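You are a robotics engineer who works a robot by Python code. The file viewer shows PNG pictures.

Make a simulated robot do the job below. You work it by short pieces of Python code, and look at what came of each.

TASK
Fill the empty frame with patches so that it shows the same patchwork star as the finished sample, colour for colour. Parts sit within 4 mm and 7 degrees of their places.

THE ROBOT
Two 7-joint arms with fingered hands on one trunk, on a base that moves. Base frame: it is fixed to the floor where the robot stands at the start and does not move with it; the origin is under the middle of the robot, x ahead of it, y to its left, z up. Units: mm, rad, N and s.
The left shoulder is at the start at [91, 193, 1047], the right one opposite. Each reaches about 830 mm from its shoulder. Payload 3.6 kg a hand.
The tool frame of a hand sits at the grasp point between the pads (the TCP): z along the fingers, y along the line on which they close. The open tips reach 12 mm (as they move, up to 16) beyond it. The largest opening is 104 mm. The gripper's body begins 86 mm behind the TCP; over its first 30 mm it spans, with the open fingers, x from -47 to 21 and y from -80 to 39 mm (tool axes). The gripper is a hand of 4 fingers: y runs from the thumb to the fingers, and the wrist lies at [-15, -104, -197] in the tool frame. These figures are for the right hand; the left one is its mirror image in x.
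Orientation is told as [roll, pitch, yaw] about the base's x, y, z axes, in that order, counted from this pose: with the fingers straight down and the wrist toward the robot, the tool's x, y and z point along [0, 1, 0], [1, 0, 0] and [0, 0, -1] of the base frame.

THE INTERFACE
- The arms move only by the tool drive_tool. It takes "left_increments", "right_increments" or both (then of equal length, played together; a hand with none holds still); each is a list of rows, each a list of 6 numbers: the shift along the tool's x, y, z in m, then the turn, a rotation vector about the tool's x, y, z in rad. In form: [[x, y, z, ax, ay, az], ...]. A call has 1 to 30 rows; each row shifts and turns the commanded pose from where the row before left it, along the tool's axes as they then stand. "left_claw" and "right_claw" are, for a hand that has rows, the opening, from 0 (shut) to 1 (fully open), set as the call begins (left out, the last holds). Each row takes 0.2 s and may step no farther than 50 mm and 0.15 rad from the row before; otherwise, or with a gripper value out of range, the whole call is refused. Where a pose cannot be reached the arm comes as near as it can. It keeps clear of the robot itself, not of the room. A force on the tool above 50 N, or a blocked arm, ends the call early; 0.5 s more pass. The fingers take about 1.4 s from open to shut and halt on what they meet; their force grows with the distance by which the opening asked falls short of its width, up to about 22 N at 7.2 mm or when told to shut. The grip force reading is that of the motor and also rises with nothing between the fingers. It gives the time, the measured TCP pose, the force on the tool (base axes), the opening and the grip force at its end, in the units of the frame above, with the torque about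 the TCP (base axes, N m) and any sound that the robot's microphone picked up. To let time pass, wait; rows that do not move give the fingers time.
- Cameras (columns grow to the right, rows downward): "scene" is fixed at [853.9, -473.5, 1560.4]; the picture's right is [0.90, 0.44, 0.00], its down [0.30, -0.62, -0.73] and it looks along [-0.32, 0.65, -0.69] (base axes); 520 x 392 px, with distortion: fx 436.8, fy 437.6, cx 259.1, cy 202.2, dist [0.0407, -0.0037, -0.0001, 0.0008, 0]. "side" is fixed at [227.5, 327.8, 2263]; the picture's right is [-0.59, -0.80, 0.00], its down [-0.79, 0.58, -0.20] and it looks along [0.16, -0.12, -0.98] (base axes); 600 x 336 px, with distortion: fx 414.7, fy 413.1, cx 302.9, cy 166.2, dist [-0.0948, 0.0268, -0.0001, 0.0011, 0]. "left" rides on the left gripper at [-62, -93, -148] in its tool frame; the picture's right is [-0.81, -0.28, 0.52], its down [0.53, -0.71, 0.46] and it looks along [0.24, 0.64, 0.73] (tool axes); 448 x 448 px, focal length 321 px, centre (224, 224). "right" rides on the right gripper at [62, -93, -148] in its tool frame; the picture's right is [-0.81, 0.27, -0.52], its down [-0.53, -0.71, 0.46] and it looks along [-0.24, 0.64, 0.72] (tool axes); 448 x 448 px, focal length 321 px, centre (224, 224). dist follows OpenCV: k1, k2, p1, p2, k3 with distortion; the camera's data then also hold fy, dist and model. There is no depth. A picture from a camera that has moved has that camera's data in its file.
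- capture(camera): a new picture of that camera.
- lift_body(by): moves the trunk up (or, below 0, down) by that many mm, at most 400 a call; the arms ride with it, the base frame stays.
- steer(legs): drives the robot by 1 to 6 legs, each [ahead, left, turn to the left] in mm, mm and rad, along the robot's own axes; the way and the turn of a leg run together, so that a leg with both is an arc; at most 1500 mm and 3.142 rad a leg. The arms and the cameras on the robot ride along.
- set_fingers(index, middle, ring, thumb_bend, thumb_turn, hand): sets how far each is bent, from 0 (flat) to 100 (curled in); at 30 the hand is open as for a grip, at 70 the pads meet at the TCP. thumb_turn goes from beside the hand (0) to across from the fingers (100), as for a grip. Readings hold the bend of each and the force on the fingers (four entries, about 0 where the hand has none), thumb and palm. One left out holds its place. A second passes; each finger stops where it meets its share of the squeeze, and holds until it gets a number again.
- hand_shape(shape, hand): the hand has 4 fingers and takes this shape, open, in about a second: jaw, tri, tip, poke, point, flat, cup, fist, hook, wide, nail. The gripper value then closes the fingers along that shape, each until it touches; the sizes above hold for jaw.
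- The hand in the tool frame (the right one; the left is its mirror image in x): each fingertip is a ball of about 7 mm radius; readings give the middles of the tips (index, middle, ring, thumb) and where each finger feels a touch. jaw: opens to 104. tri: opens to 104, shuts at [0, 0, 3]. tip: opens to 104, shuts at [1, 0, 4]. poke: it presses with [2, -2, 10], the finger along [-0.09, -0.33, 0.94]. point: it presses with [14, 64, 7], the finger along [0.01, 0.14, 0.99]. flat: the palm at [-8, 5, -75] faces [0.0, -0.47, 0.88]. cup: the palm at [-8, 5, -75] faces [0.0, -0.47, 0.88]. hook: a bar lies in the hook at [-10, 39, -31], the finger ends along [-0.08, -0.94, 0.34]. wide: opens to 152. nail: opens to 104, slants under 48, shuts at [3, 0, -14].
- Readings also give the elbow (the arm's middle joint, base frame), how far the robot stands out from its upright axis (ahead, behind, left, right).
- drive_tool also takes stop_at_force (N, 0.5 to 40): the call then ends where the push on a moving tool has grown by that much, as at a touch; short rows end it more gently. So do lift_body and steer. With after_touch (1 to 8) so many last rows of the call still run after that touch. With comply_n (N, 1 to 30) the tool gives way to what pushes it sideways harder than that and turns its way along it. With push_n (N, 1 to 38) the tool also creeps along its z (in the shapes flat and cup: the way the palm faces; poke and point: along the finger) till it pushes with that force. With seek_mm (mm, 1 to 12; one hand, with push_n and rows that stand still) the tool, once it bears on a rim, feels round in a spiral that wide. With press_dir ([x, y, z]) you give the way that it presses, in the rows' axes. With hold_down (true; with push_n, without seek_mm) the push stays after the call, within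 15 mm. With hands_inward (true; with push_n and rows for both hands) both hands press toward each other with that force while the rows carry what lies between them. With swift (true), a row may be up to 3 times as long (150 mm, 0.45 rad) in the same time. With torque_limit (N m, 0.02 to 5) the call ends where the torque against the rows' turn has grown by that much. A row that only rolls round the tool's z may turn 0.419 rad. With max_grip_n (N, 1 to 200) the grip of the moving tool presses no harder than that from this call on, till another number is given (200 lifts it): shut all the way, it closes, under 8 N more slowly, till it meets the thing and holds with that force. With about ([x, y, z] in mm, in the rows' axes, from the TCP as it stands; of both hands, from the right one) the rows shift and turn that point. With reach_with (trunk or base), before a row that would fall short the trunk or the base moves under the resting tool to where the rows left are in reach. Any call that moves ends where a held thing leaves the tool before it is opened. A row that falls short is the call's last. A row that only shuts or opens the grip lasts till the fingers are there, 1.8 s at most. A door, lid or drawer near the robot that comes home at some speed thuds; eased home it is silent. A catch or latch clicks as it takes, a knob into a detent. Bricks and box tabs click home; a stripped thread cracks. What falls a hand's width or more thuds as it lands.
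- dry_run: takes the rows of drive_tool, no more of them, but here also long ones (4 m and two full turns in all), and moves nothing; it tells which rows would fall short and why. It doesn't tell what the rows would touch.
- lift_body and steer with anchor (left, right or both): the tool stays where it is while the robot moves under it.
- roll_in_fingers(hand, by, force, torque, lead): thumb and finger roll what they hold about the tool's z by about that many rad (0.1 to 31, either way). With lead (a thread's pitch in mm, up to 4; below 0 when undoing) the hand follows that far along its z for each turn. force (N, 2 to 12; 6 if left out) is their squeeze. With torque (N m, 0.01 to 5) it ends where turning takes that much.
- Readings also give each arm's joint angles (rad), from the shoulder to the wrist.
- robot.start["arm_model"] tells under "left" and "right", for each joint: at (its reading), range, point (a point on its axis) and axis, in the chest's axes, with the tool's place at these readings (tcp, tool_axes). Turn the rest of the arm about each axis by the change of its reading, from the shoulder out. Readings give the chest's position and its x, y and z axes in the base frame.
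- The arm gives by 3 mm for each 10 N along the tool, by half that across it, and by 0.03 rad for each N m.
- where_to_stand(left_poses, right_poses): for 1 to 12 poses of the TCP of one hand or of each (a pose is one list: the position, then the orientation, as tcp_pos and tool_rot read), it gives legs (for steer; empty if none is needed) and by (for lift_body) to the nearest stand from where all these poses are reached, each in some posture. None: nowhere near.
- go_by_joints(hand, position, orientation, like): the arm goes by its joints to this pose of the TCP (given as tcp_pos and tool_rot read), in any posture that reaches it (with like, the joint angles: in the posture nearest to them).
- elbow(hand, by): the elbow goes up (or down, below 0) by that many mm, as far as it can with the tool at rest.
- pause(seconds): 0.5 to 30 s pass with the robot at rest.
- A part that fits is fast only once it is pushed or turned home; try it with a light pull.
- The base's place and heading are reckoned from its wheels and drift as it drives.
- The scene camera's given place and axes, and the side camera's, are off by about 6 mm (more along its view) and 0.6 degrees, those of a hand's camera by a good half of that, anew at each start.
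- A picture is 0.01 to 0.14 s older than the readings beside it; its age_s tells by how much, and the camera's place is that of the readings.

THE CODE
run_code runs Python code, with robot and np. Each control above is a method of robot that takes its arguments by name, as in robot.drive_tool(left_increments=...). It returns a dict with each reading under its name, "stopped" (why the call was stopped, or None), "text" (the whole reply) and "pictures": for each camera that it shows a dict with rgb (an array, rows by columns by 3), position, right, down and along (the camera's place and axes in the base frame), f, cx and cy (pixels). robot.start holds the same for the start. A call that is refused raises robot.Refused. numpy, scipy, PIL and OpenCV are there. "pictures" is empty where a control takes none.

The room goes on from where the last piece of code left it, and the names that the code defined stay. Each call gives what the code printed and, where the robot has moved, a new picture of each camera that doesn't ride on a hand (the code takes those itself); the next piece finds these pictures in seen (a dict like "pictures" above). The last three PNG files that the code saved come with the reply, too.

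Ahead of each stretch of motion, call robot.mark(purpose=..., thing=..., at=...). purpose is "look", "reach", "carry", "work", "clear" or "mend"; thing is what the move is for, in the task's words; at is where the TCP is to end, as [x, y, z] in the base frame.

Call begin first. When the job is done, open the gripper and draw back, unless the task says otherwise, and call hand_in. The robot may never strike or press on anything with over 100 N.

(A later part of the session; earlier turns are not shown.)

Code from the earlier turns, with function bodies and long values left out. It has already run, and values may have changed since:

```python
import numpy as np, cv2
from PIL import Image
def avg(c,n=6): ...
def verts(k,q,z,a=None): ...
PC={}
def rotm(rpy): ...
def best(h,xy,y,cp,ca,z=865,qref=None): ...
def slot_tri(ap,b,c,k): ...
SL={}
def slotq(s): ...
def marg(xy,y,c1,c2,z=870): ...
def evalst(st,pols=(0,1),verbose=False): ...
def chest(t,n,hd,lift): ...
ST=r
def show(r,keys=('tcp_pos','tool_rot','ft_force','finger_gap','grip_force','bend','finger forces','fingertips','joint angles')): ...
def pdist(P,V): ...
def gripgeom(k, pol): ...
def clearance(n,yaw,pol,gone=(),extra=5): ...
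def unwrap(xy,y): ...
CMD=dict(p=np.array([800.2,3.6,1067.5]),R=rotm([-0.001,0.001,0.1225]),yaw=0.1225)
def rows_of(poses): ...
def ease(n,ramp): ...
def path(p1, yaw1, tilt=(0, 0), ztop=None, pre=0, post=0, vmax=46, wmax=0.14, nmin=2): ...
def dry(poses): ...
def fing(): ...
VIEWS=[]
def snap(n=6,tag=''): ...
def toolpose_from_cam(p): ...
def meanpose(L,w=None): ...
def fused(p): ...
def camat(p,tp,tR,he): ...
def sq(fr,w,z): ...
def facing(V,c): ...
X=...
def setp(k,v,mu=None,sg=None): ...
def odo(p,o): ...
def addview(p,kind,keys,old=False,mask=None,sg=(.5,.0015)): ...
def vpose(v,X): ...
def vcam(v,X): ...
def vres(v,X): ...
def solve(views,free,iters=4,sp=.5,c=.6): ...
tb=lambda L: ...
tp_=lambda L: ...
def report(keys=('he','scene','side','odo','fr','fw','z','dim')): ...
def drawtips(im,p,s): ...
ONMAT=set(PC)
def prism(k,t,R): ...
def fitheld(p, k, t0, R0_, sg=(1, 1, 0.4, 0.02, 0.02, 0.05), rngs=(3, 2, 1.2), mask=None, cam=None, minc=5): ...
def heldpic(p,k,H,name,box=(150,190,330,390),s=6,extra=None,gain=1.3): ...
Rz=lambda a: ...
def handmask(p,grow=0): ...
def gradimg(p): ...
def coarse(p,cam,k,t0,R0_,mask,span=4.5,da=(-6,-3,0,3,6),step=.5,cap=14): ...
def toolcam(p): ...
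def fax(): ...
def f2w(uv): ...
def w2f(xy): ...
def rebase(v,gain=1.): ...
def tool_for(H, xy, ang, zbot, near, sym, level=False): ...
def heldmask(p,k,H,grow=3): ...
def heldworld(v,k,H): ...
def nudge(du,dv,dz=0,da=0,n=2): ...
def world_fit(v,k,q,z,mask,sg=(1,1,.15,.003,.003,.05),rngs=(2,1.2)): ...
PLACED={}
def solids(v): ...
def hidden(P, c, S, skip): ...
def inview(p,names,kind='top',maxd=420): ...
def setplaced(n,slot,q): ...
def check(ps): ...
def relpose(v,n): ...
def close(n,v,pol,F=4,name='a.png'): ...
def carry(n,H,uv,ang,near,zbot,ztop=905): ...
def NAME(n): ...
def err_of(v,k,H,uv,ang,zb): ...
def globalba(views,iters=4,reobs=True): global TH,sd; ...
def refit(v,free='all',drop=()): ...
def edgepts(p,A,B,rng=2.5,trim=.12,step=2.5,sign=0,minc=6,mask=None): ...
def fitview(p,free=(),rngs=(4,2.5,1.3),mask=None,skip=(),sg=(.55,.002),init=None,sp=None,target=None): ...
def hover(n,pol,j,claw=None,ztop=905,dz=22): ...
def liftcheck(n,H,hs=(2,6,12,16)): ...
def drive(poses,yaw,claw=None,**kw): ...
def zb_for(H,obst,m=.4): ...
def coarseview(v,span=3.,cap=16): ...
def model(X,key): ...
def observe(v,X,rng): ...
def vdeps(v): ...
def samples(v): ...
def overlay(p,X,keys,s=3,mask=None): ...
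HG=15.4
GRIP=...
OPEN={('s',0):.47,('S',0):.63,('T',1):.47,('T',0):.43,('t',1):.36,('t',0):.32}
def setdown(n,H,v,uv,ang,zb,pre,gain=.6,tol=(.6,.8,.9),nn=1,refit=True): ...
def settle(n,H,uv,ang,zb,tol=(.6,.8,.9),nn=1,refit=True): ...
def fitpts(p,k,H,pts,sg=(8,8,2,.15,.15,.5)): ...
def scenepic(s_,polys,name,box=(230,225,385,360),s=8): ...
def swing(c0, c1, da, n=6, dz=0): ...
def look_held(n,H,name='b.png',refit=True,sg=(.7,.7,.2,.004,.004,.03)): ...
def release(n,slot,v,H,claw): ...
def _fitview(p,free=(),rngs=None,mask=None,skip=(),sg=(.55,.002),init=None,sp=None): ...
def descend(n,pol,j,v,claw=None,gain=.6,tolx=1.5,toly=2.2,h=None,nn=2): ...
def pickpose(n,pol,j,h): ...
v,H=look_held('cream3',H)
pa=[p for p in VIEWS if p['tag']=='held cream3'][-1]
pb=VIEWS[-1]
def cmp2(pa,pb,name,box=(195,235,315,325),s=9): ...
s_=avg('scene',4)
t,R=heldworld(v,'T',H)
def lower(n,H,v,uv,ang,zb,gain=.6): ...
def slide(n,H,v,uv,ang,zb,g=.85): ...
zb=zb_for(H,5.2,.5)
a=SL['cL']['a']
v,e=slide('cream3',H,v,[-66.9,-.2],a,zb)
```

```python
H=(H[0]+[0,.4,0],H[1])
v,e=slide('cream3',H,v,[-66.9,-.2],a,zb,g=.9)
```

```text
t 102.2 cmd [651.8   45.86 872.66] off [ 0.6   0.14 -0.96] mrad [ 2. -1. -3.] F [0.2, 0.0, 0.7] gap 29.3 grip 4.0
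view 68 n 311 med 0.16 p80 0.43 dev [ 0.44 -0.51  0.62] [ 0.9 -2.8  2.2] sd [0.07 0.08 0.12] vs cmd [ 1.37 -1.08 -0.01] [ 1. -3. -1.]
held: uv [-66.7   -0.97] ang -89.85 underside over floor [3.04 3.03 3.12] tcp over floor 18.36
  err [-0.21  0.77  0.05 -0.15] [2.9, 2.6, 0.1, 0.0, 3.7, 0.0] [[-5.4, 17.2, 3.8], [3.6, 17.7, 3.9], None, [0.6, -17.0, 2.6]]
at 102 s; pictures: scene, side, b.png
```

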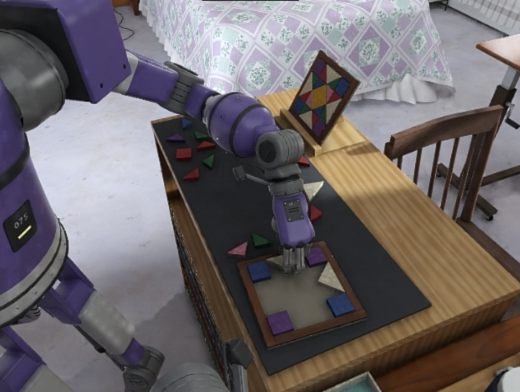

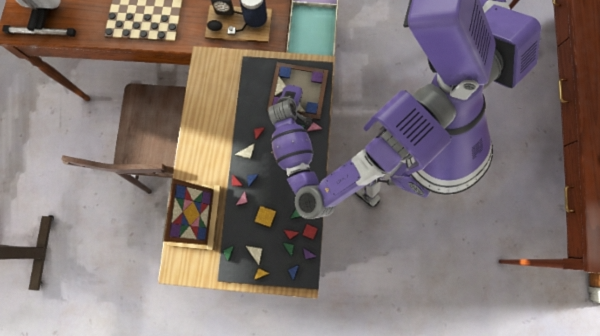

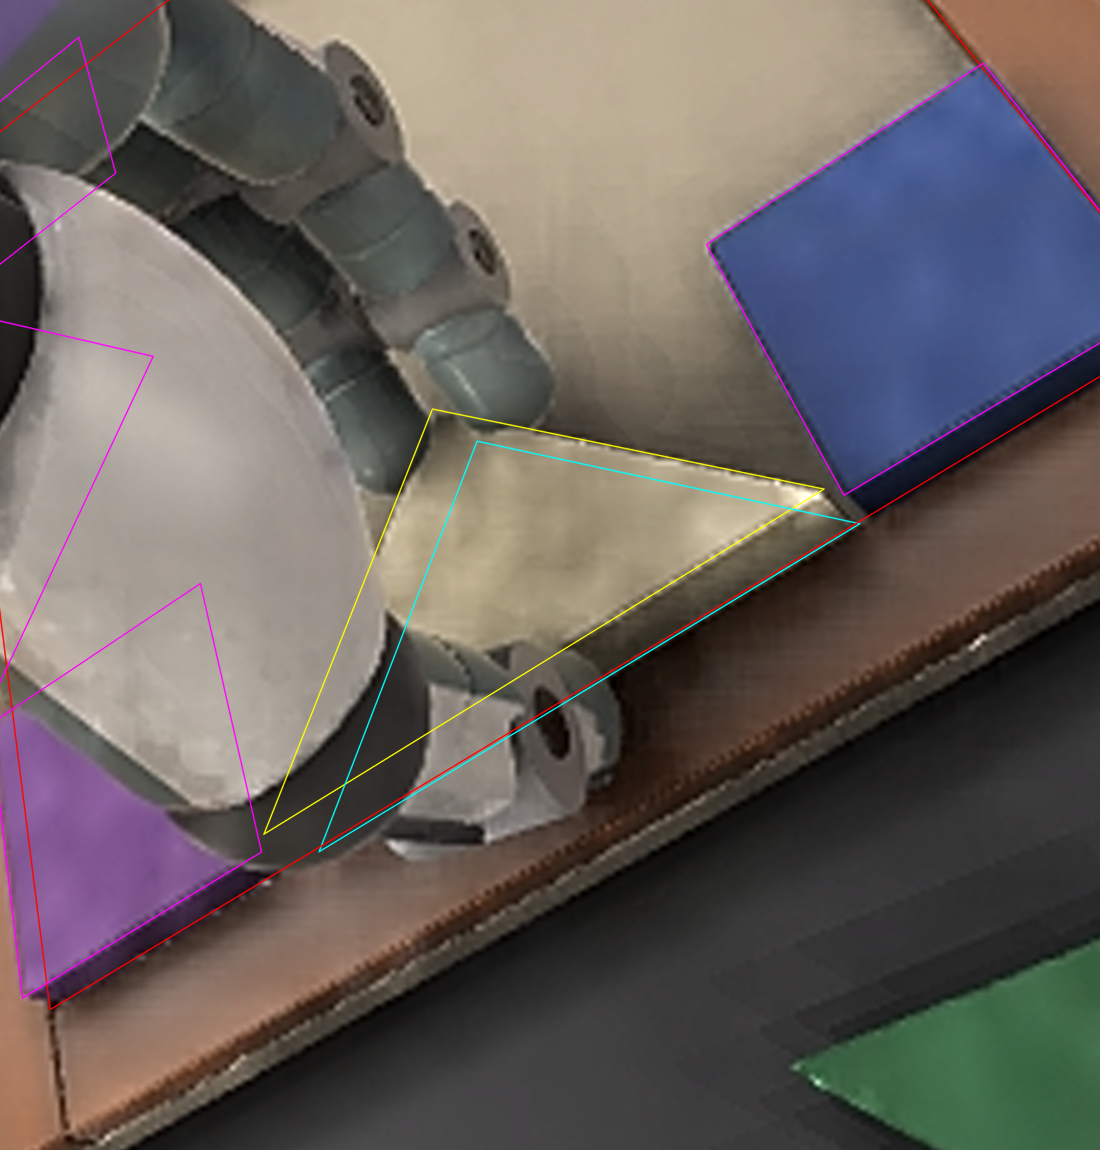

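```python
v=release('cream3','cL',v,H,0.43)
v=hover('cream1',1,0,claw=OPEN[('T',1)],ztop=900)
v=descend('cream1',1,0,v,tolx=.9)
heldpic(v['p'],'T',relpose(v,'cream1'),'b.png',box=(130,170,350,400),s=5)
```

```text
t 103.7 cmd [651.8   45.86 872.66] off [ 0.7   1.04 -0.96] mrad [-0. -3. -7.] F [0.0, -0.4, -0.1] gap 45.3 grip 0.1
coarse 16.6 [0. 0.] -1.5
view 69 n 354 med 0.15 p80 0.35 dev [-0.03 -0.4   0.22] [ 1.8 -1.6  4.3] sd [0.07 0.08 0.12] vs cmd [ 0.86 -0.34 -0.6 ] [ 2. -3. -2.]
PLACED cream3 cL [-66.91  -1.09] off [-0.24 -1.09] -0.7 [0.15 0.12 0.01] [0.0, 0.0, 0.0, 0.1, 0.0, 0.1]
t 106.1 cmd [612.83 283.5  885.62] off [-0.33  1.    0.78] mrad [-2.  5. -3.] F [-0.1, 0.2, 0.3] gap 47.4 grip 0.1
coarse 12.0 [-0.5  0.5] 0.0
held n [(0, 0, 36), (1, 0, 35), (0, 1, 40)] med 0.09 shift [ 0.22 -0.81 -0.  ] deg [ 0.   -0.01 -0.4 ] sd [0.06 0.1  0.01] [0.06 0.06 0.14]
far view 70 vs cmd [ 0.7   0.15 -0.06] [-3.  5. -3.]
cream1 [617.27 282.23   3.04] in tool [-0.85  3.99 26.34] [-0.202, 1.175, 0.253, 1.648, 1.438, -0.74, -0.4] [240.8, 247.3, 1157.2]
t 107.5 cmd [612.56 283.23 863.92] off [-2.16  0.47  0.38] mrad [0. 8. 3.] F [1.3, -1.0, -0.3] gap 47.4 grip 0.0
coarse 11.1 [-1.5  1. ] 0.0
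held n [(0, 0, 39), (1, 0, 37), (0, 1, 27)] med 0.1 shift [ 0.54 -0.67  0.  ] deg [ 0. -0. -0.] sd [0.08 0.1  0.01] [0.06 0.06 0.16]
far view 71 vs cmd [-1.84 -0.15 -0.34] [-1.  7.  3.]
  patch in tool [0.2  5.64 4.33] err [-0.51  0.84 -0.08] [0.0, 0.1, 0.1, 0.1, 0.0, 0.1]
at 108 s; pictures: scene, side, c.png, a.png, b.png
```

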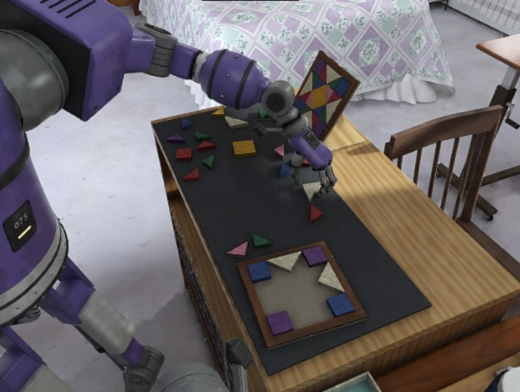

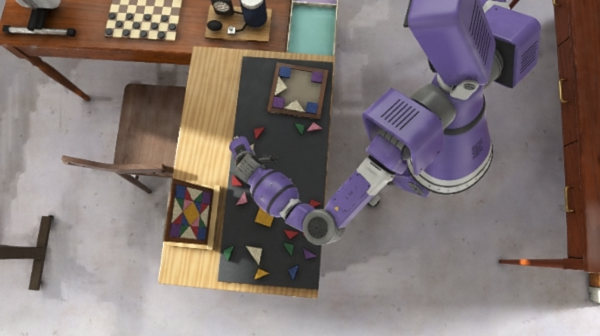

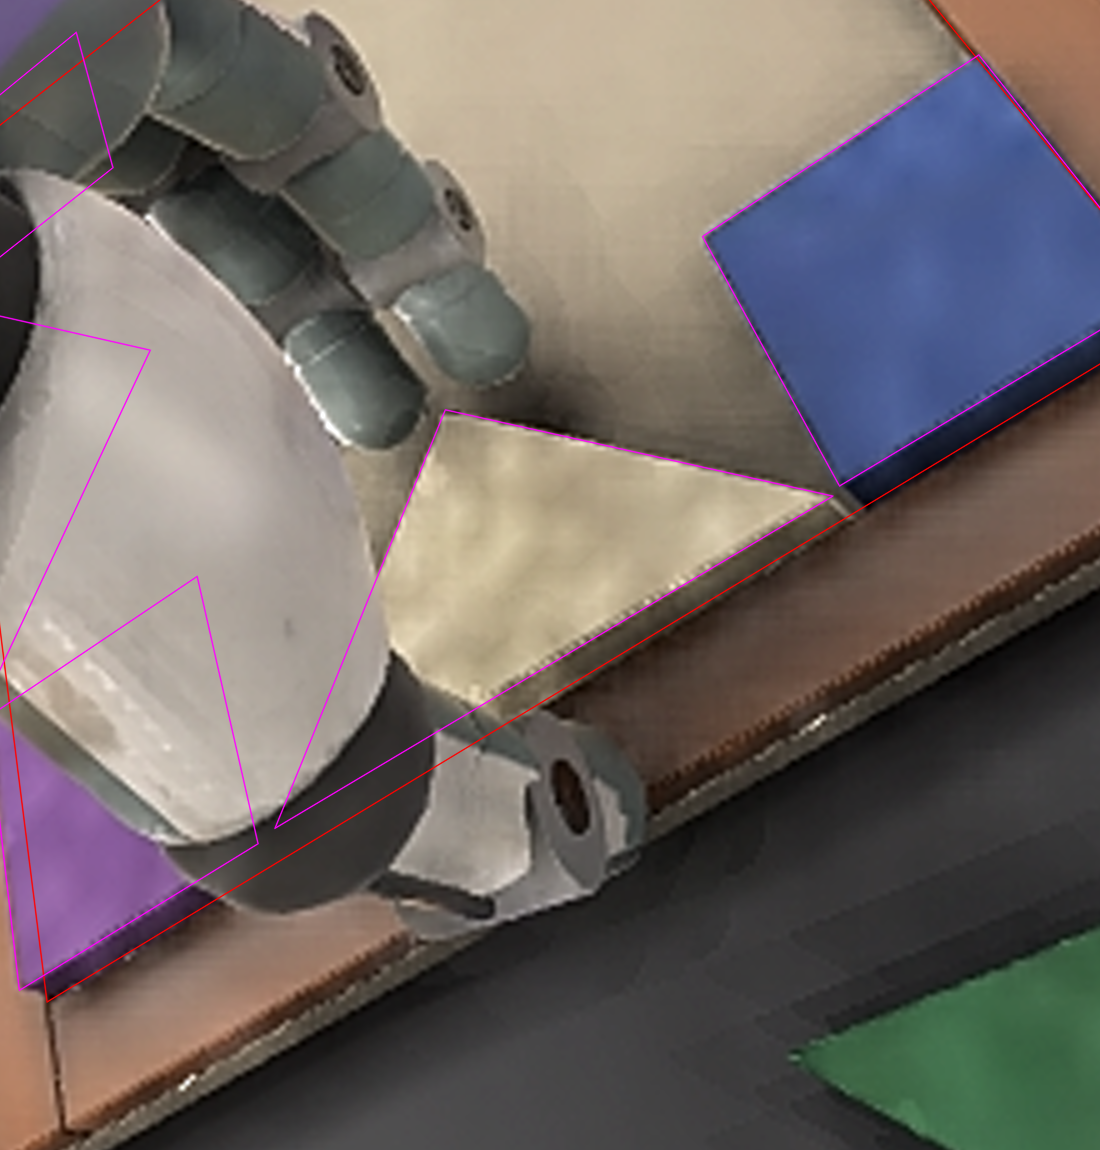

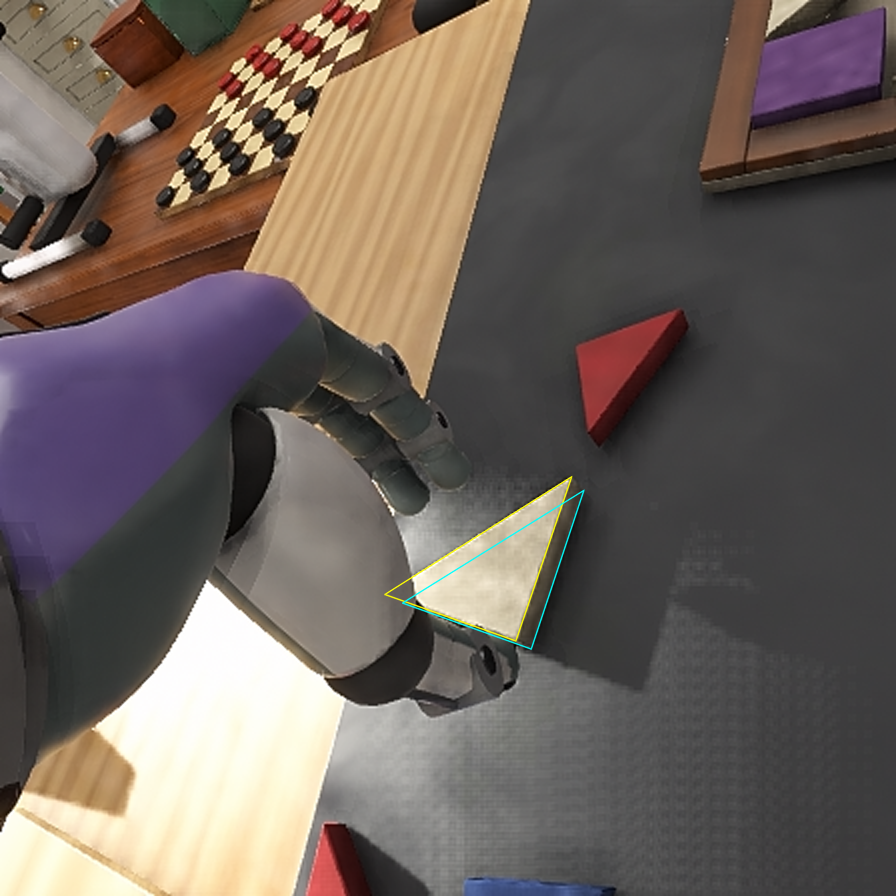

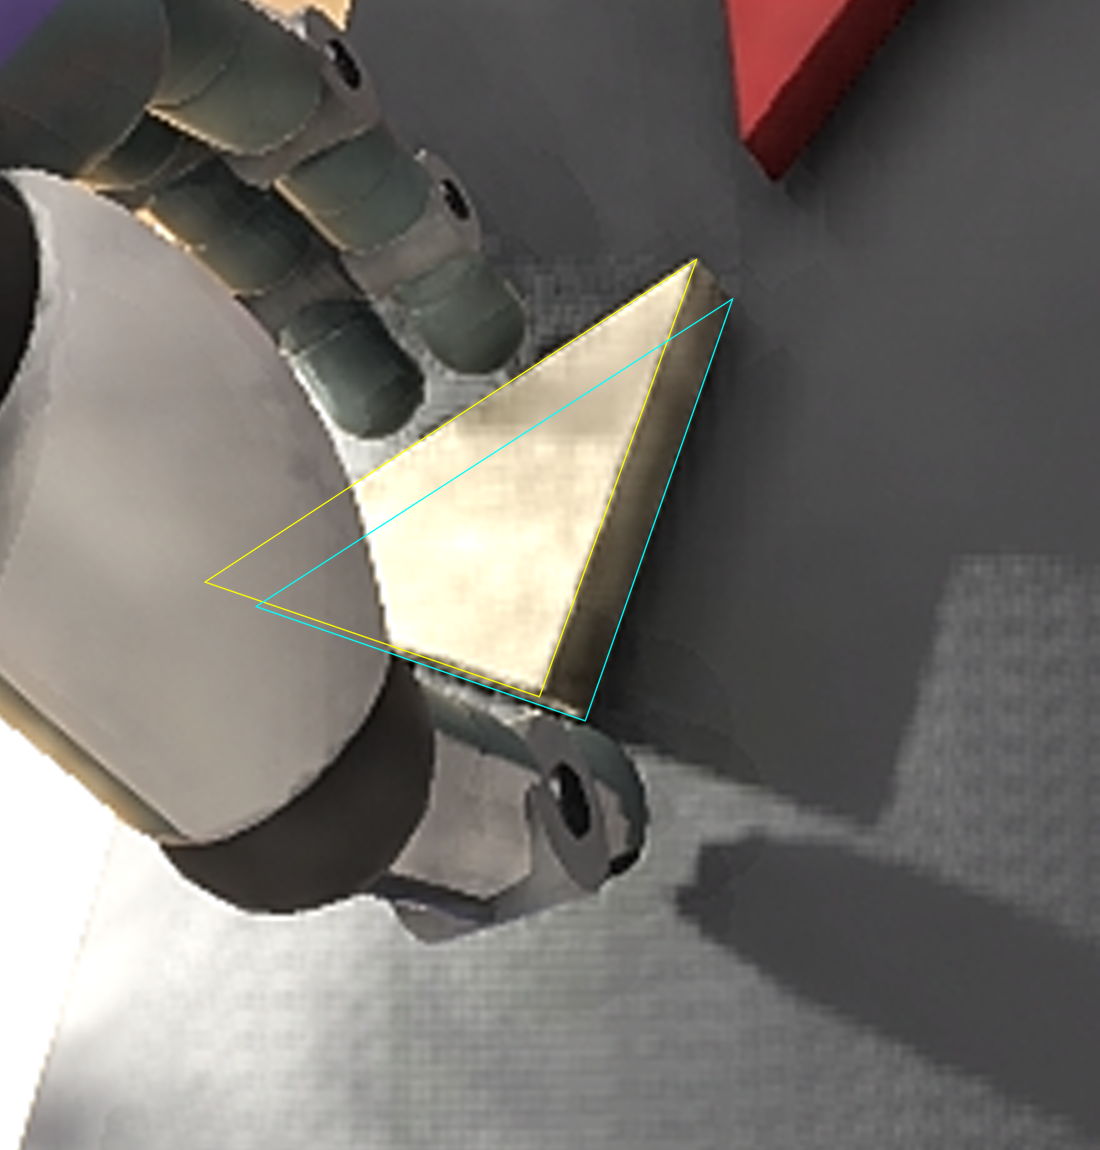

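```python
H=close('cream1',v,1); ap=prism('T',*H)[0][0]; print('apex',ap)
if abs(ap[0])<1.3 and ST['left_grip_force']>2.5:
    carry('cream1',H,[-.1,-64],SL['cB']['a'],-136,X['z'][2]+15,ztop=900)
    v,H=look_held('cream1',H); print('apex',prism('T',*H)[0][0])
```

```text
t 108.6 cmd [611.27 283.12 863.68] off [-1.07  0.58  0.62] mrad [1. 3. 1.] F [-0.4, 0.3, -0.1] gap 35.2 grip 4.0
[[-8.8, 24.8, 3.9], [8.1, 23.6, 4.3], [25.1, -6.8, -57.4], [0.4, -26.5, 3.5]] [2.3, 1.1, 0.0, 0.0, 3.6, 0.1] [-0.15, 1.143, 0.178, 1.607, 1.426, -0.71, -0.436] [('left_touch', [[-8.9, 18.2, 4.1], [8.6, 18.2, 4.5], None, [-1.1, -21.1, 2.3]])]
far view 72 vs cmd [-0.73 -0.05 -0.07] [-0.  2.  1.]
coarse 10.5 [ 0. -1.] 0.0
held n [(0, 0, 38), (1, 0, 37), (0, 1, 16)] med 0.12 shift [-0.25 -0.09  0.01] deg [-0.    0.02  0.38] sd [0.12 0.17 0.15] [0.17 0.16 0.21]
in hand [-0.05  4.55  4.37]
apex [ -0.39 -21.31   4.56]
t 113.5 cmd [655.02 -40.83 884.66] off [-0.32  0.13 -1.56] mrad [ 4. -4. -5.] F [0.3, 0.0, 0.1] gap 35.8 grip 4.4
[[-8.2, 22.8, 4.1], [7.8, 23.4, 3.4], [25.0, -6.4, -62.9], [0.4, -26.5, 3.5]] [2.6, 1.2, 0.0, 0.0, 3.8, 0.0] [1.042, 0.62, -0.925, 1.497, 1.557, -1.768, -1.784] [('left_touch', [[-8.9, 18.2, 3.6], [8.3, 17.8, 4.8], None, [-1.4, -21.7, 2.8]])]
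view 73 n 335 med 0.21 p80 0.55 dev [-0.06 -0.17  0.46] [ 0.7 -2.6  5.4] sd [0.07 0.05 0.08] vs cmd [-0.75 -0.25 -0.75] [ 4. -6.  1.]
held n [(0, 0, 38), (1, 0, 37), (0, 1, 14)] med 0.25 shift [-0.24  0.18  0.07] deg [-0.33  0.37  0.17] sd [0.13 0.19 0.19] [0.22 0.21 0.23]
held: uv [ -0.59 -64.87] ang -0.15 underside over floor [13.99 13.85 14.61] tcp over floor 29.61
apex [ -0.55 -21.12   4.78]
at 114 s; pictures: scene, side, a.png, b.png
```

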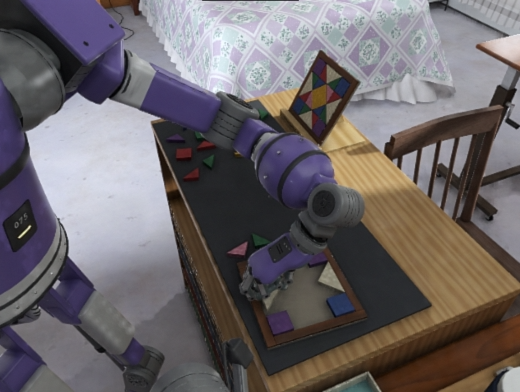

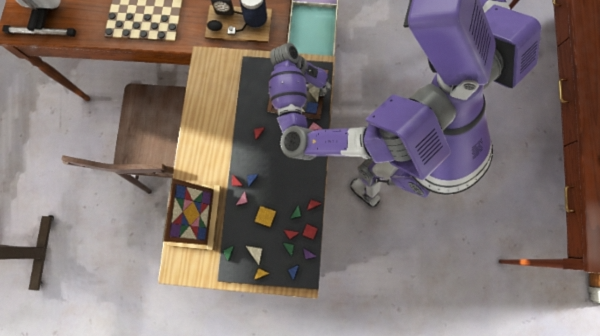

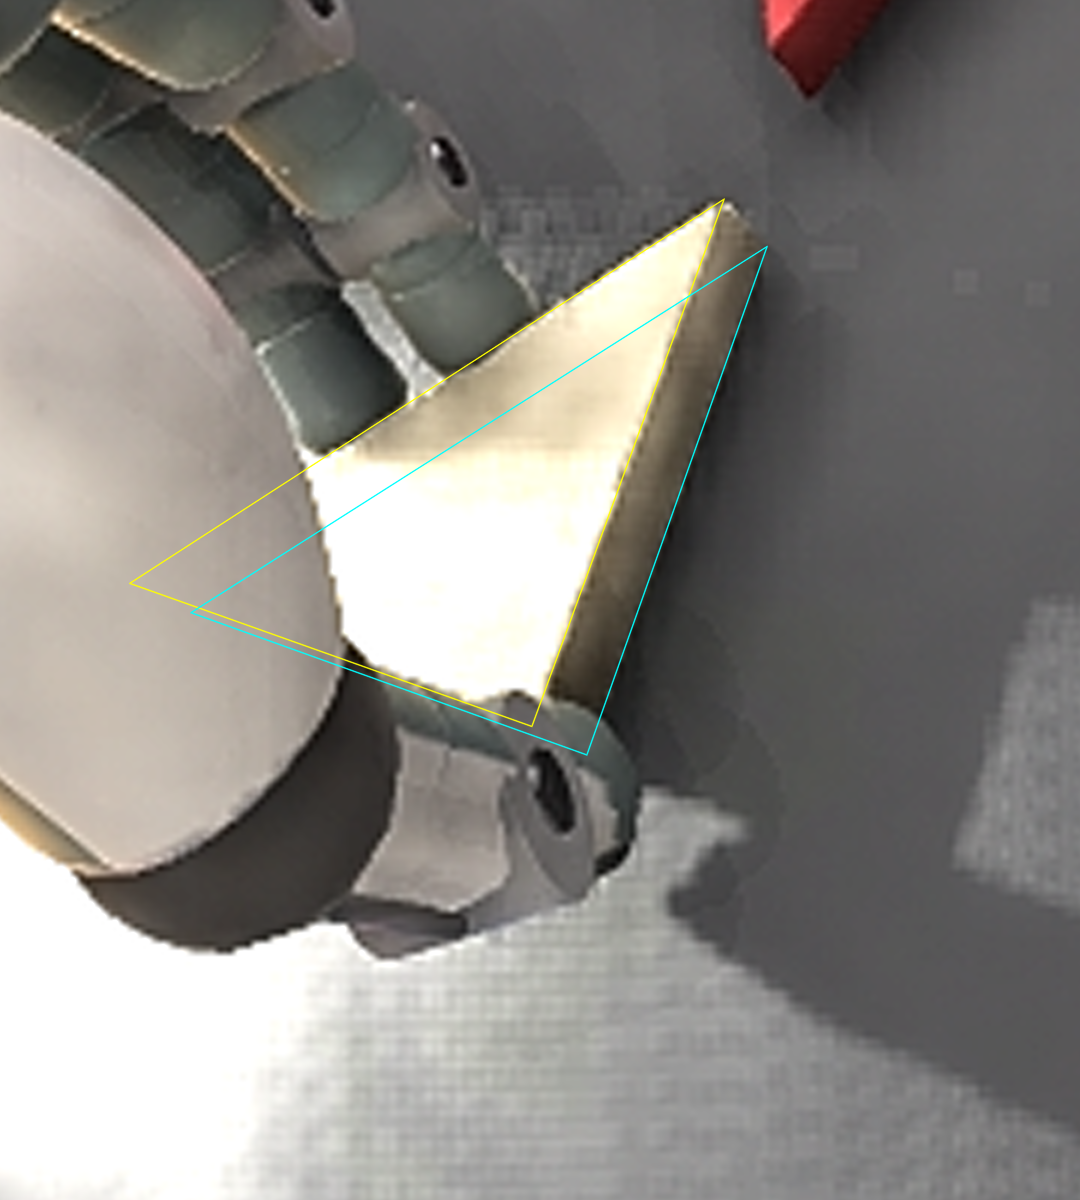

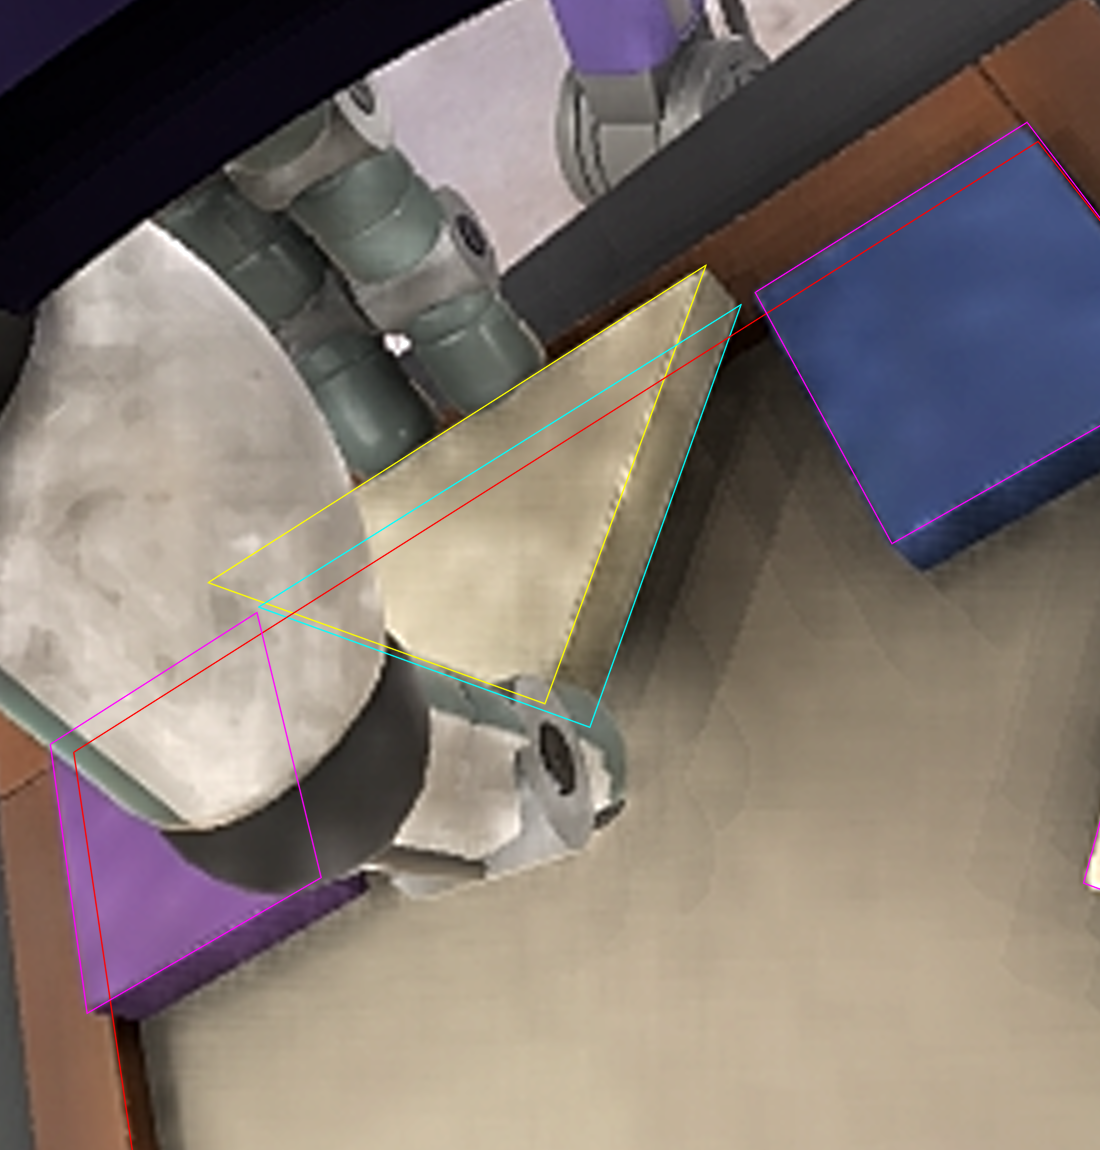

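```python
zb=zb_for(H,5.2,.5); a=SL['cB']['a']
v=lower('cream1',H,v,[-.1,-64.6],a,zb+.3)
v,e=slide('cream1',H,v,[-.1,-66.8],a,zb)
```

```text
t 114.8 cmd [654.87 -41.23 873.  ] off [-0.67  0.83 -0.1 ] mrad [-1.  5.  2.] F [0.6, 0.7, -0.5] gap 35.8 grip 3.9
view 74 n 355 med 0.22 p80 0.56 dev [1.36 0.83 0.3 ] [ 0.7 -3.1  5.6] sd [0.06 0.04 0.07] vs cmd [0.04 0.71 0.33] [0. 3. 8.]
held: uv [ -0.55 -64.16] ang 0.43 underside over floor [3.21 3.57 4.05] tcp over floor 19.03
  err [ 0.47 -0.5  -0.34 -0.43] [2.5, 1.3, 0.0, 0.0, 3.9, 0.0] [[-9.6, 18.8, 4.3], [8.7, 18.0, 4.0], None, [-1.7, -21.4, 2.8]]
t 115.9 cmd [653.51 -43.11 872.58] off [-1.41  1.51 -0.28] mrad [-1.  3. -1.] F [-0.1, 0.2, -0.9] gap 36.0 grip 4.1
view 75 n 349 med 0.26 p80 0.49 dev [ 0.7 -0.1 -0.5] [-3.  -4.3  6.5] sd [0.08 0.05 0.1 ] vs cmd [-0.51  0.6  -0.64] [-3. -0.  6.]
held: uv [ -0.42 -66.92] ang -0.01 underside over floor [1.83 2.   2.85] tcp over floor 17.65
  err [0.36 0.07 0.75 0.01] [2.6, 1.4, 0.0, 0.1, 3.9, 0.1] [[-8.8, 17.8, 3.8], [8.0, 17.9, 4.6], None, [-1.4, -21.3, 3.6]]
at 116 s; pictures: scene, side, b.png
```

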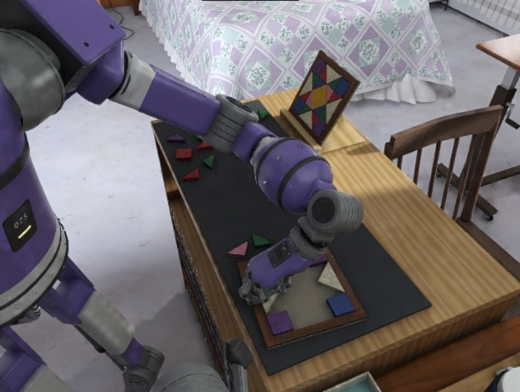

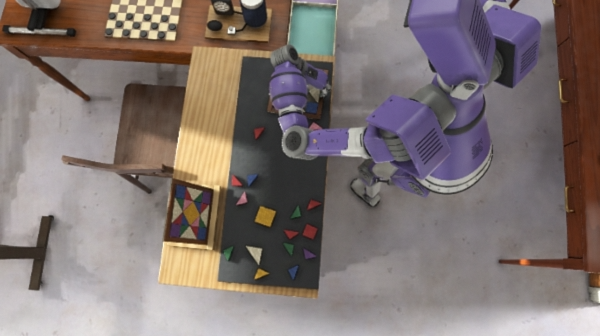

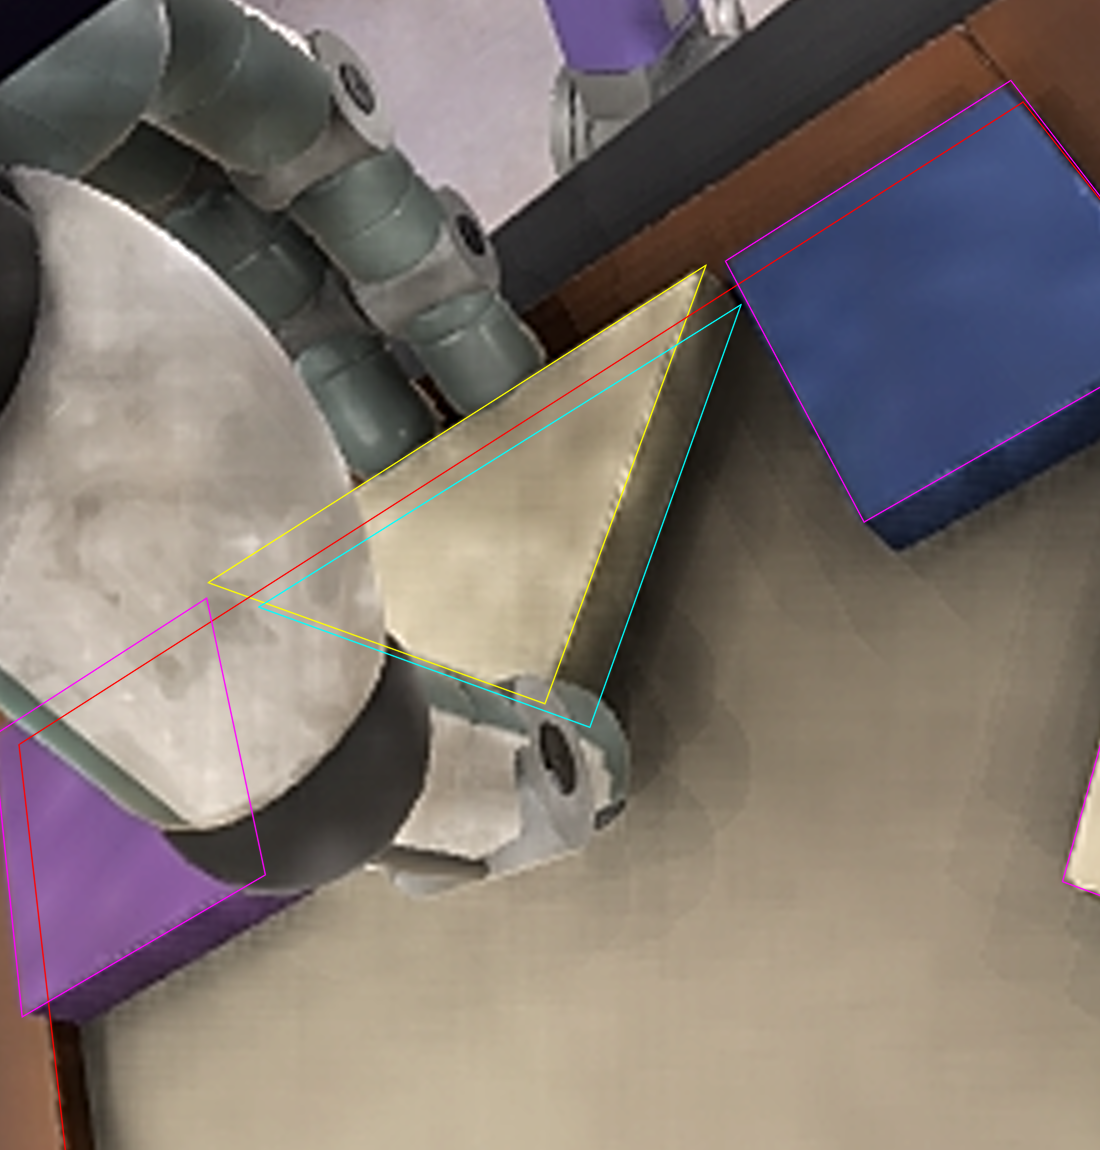

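```python
v=release('cream1','cB',v,H,0.47)
def star_target(s):
    V=SL[s]['V']; m=SL[s]['uv']
    if s[0] in 'rg':
        out=np.array([0,np.sign(m[1])]) if abs(m[1])>abs(m[0]) else np.array([np.sign(m[0]),0]); side=np.sign(m)*(1-np.abs(out))
        return m+.9*out+.6*side,-3.3*out-1.2*side
    return m+.9*np.sign(m),-2.*np.sign(m)
for s in SL:
    if SL[s]['k']=='t': print(s,SL[s]['uv'],star_target(s))
for n in PC: PC[n]['q']=X['p_'+n].copy()
FC=X['fr'][:2].copy(); fu,fv=fax()
print(clearance('green3',X['p_green3'][2],0,gone=set(PC)-ONMAT,extra=4))
v=hover('green3',0,0,ztop=900)
```

```text
t 117.4 cmd [653.51 -43.11 872.58] off [-0.91  1.61  0.22] mrad [-1.  3. -1.] F [0.3, 0.4, 0.0] gap 48.2 grip 0.1
coarse 17.5 [-0.5  0.5] 0.0
view 76 n 429 med 0.25 p80 0.46 dev [ 0.78 -0.04 -0.45] [-2.4 -4.1  6.3] sd [0.08 0.05 0.1 ] vs cmd [ 0.06  0.76 -0.08] [-2.  0.  6.]
PLACED cream1 cB [ -1.04 -65.62] off [-1.04  1.05] 0.0 [0.18 0.09 0.01] [0.0, 0.1, 0.1, 0.1, 0.1, 0.1]
rT [-26.67  53.33] (array([-27.27,  54.23]), array([ 1.2, -3.3]))
gT [26.67 53.33] (array([27.27, 54.23]), array([-1.2, -3.3]))
rR [53.33 26.67] (array([54.23, 27.27]), array([-3.3, -1.2]))
gR [ 53.33 -26.67] (array([ 54.23, -27.27]), array([-3.3,  1.2]))
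rB [ 26.67 -53.33] (array([ 27.27, -54.23]), array([-1.2,  3.3]))
gB [-26.67 -53.33] (array([-27.27, -54.23]), array([1.2, 3.3]))
rL [-53.33 -26.67] (array([-54.23, -27.27]), array([3.3, 1.2]))
gL [-53.33  26.67] (array([-54.23,  27.27]), array([ 3.3, -1.2]))
bTL [-26.67  26.67] (array([-27.57,  27.57]), array([ 2., -2.]))
bBR [ 26.67 -26.67] (array([ 27.57, -27.57]), array([-2.,  2.]))
pTR [26.67 26.67] (array([27.57, 27.57]), array([-2., -2.]))
pBL [-26.67 -26.67] (array([-27.57, -27.57]), array([2., 2.]))
(np.float64(1.7), 'pink2')
t 119.9 cmd [576.46  76.24 885.62] off [ 0.44  1.86 -0.02] mrad [-3.  3. -5.] F [0.7, 0.1, 0.7] gap 48.7 grip 0.0
coarse 14.8 [0. 0.] 0.0
view 77 n 278 med 0.23 p80 0.43 dev [1.29 0.03 0.62] [ 2.7 -0.9  1.2] sd [0.15 0.16 0.23] vs cmd [1.04 1.74 0.72] [ 0.  2. -4.]
green3 [576.77  78.56  -1.67] in tool [-0.71 -0.5  27.13] [0.559, 1.175, -0.599, 1.806, 1.78, -1.292, -1.501] [328.0, 242.7, 1143.6]
at 120 s; pictures: scene, side, c.png, a.png
```

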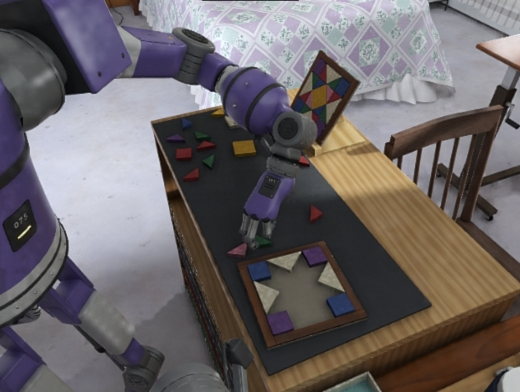

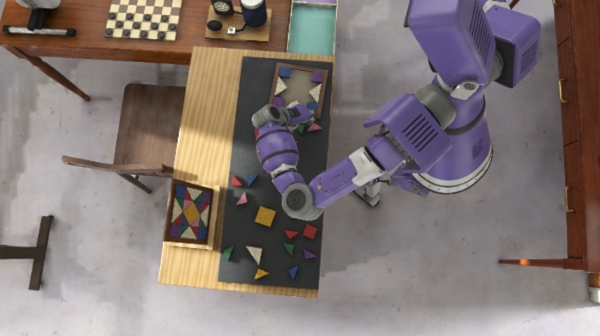

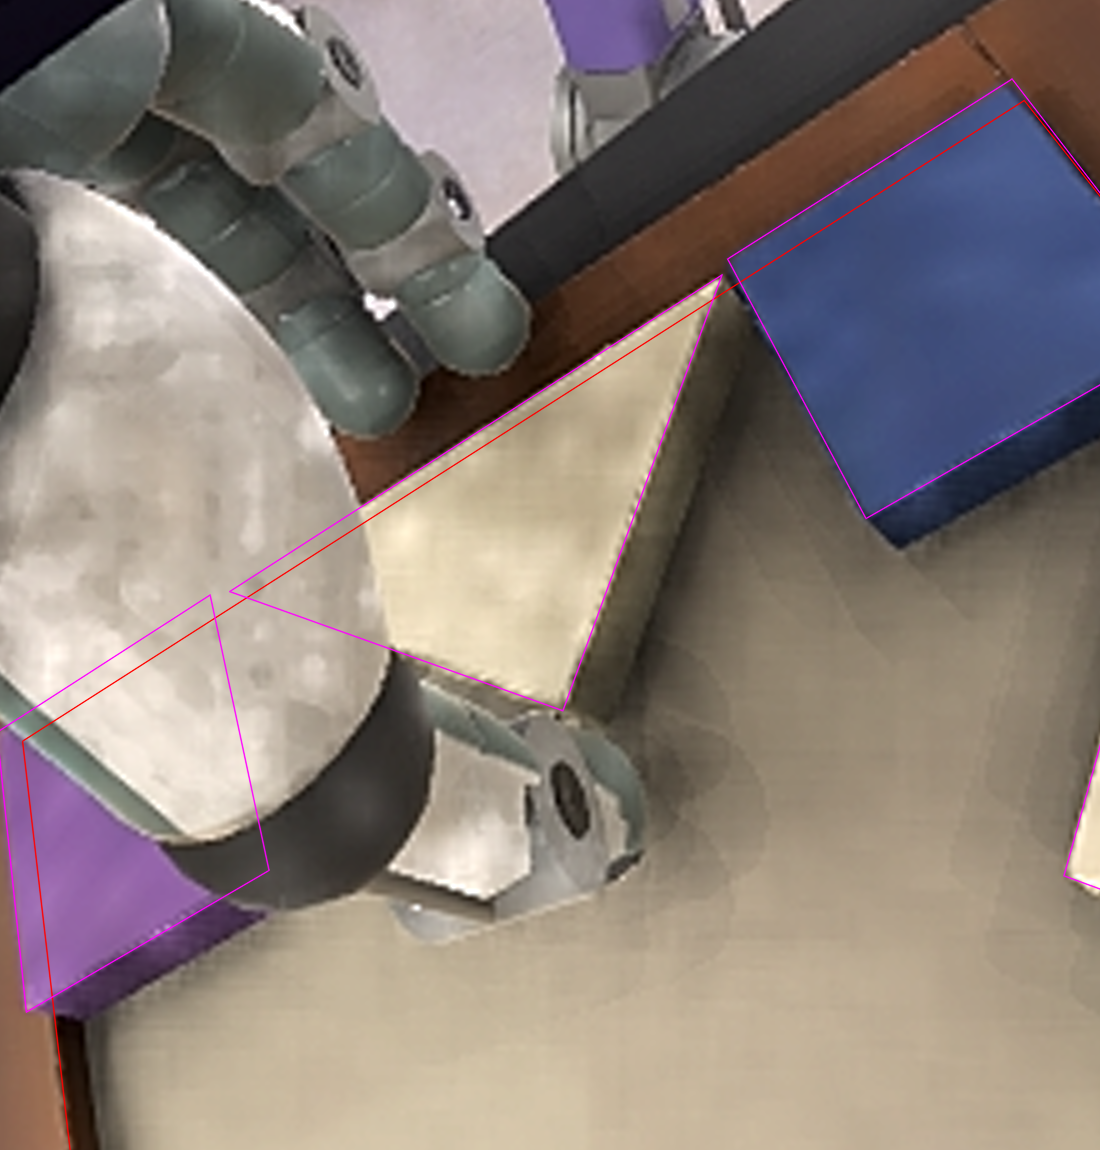

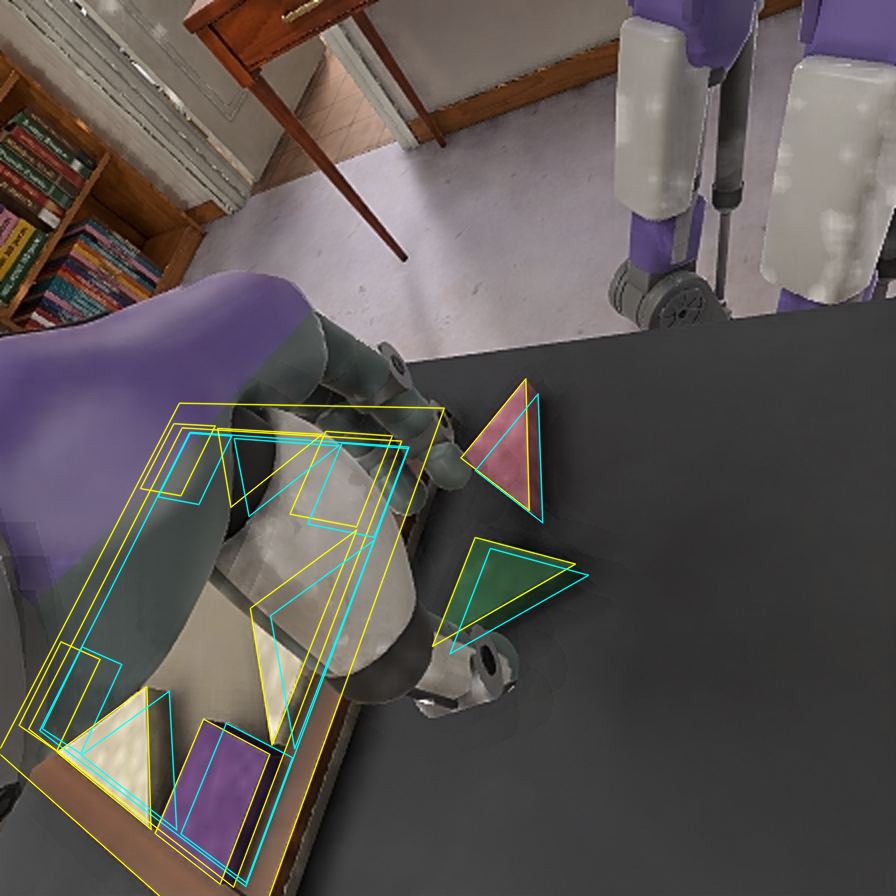

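```python
import inspect
print(GRIP,OPEN)
print(CMD)
for n in PC: print(n,PC[n]['k'],X.get('p_'+n), n in ONMAT, n in PLACED)
Image.fromarray(overlay(vcam(v,X),X,v['keys'],s=2)).save('a.png')
```

```text
{('s', 0): array([-0.9, -1.7]), ('S', 0): array([-0.9, -1.7]), ('T', 1): array([0.2, 4.8]), ('T', 0): array([ 0.2, -4.2]), ('t', 1): array([0.2, 2.8]), ('t', 0): array([ 0.2, -2.3])} {('s', 0): 0.47, ('S', 0): 0.63, ('T', 1): 0.47, ('T', 0): 0.43, ('t', 1): 0.36, ('t', 0): 0.32}
{'p': array([576.46,  76.24, 885.62]), 'R': array([[ 1. , -0.1,  0. ],
       [-0.1, -1. ,  0. ],
       [ 0. ,  0. , -1. ]]), 'yaw': np.float64(-1.6660060430202102)}
green1 t [367.69 530.6    0.6 ] True False
blueS1 s [433.33 442.69   1.21] False True
blueS2 s [277.08 530.52   2.42] False True
pink1 t [487.36 388.62  -2.74] True False
red1 t [553.13 373.16   1.67] True False
blue1 t [528.95 323.35   0.29] True False
cream1 T [616.31 282.56   3.04] False True
purple1 s [696.02 238.46   2.52] False True
red2 t [652.85 207.02   0.33] True False
cream2 T [743.36 167.28  -1.97] False True
cream3 T [821.91  96.7    1.87] False True
cream4 T [312.54 457.7   -1.58] True False
yellowT t [247.36 483.21  -0.26] True False
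blue2 t [188.33 391.46   0.61] True False
green2 t [339.78 267.93  -2.75] True False
red3 t [331.14 203.96  -0.22] True False
green3 t [576.77  78.56  -1.67] True False
pink2 t [549.95  36.56  -0.48] True False
purple2 s [613.45 129.12   2.37] False True
yellow S [393.82 359.36   2.18] True False
green4 t [260.49 356.27  -1.63] True False
red4 t [295.2  324.41   2.34] True False
redS s [262.72 267.39   2.1 ] True False
purpleT t [205.15 316.52   1.96] True False
at 120 s; pictures: a.png
```

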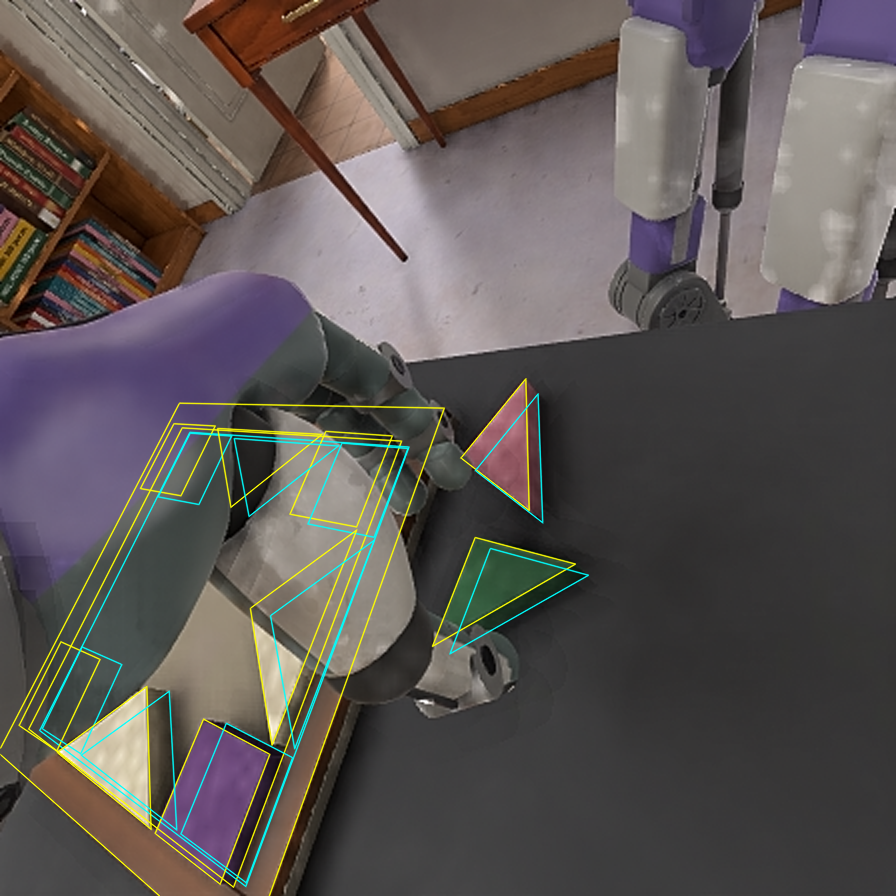

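```python
fing(); print(ST['left_opening'] if 'left_opening' in ST else [k for k in ST.keys()])
pos,y=pickpose('green3',0,0,HG); R_=rotm([0,0,y])
for op in (.27,.29,.32):
    h=op*104/2+7
    B=[pos+R_@np.array(b) for b in ([8.5,h,0],[-8.5,h,0],[0,-h,0],[25,h+5,0])]
    print(op,[round(pdist(b[:2],verts('t',X['p_pink2'],0))-7,1) for b in B],[round(pdist(b[:2],verts('t',X['p_green3'],0))-7,1) for b in B])
```

```text
[[-9.9, 31.7, 3.9], [8.3, 32.7, 3.7], [25.4, -7.2, -56.7], [-0.1, -32.4, 3.0]] [0.0, 0.0, 0.0, 0.0, 0.0, 0.1] [0.559, 1.175, -0.599, 1.806, 1.78, -1.292, -1.501] []
['stopped', 'text', 'time', 'left_tcp_pos', 'left_tool_rot', 'left_ft_force', 'left_ft_torque', 'left_finger_gap', 'left_grip_force', 'left_shape', 'left_bend', 'left_finger forces', 'left_fingertips', 'left_joint angles', 'left_elbow', 'right_tcp_pos', 'right_tool_rot', 'right_ft_force', 'right_ft_torque', 'right_finger_gap', 'right_grip_force', 'right_shape', 'right_bend', 'right_finger forces', 'right_fingertips', 'right_joint angles', 'right_elbow', "left joints allow a turn about the tool's z of", 'trunk travel left (down, up)', 'robot x, y, heading', 'stands out', 'chest position', 'chest axes', 'pictures']
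0.27 [np.float64(17.0), np.float64(1.4), np.float64(33.4), np.float64(30.2)] [np.float64(2.6), np.float64(2.9), np.float64(2.7), np.float64(17.8)]
0.29 [np.float64(16.6), np.float64(1.0), np.float64(34.3), np.float64(29.8)] [np.float64(3.4), np.float64(3.7), np.float64(3.8), np.float64(18.6)]
0.32 [np.float64(16.0), np.float64(0.4), np.float64(35.7), np.float64(29.2)] [np.float64(4.5), np.float64(4.8), np.float64(5.3), np.float64(19.7)]
at 120 s; pictures: none, as the robot has not moved
```

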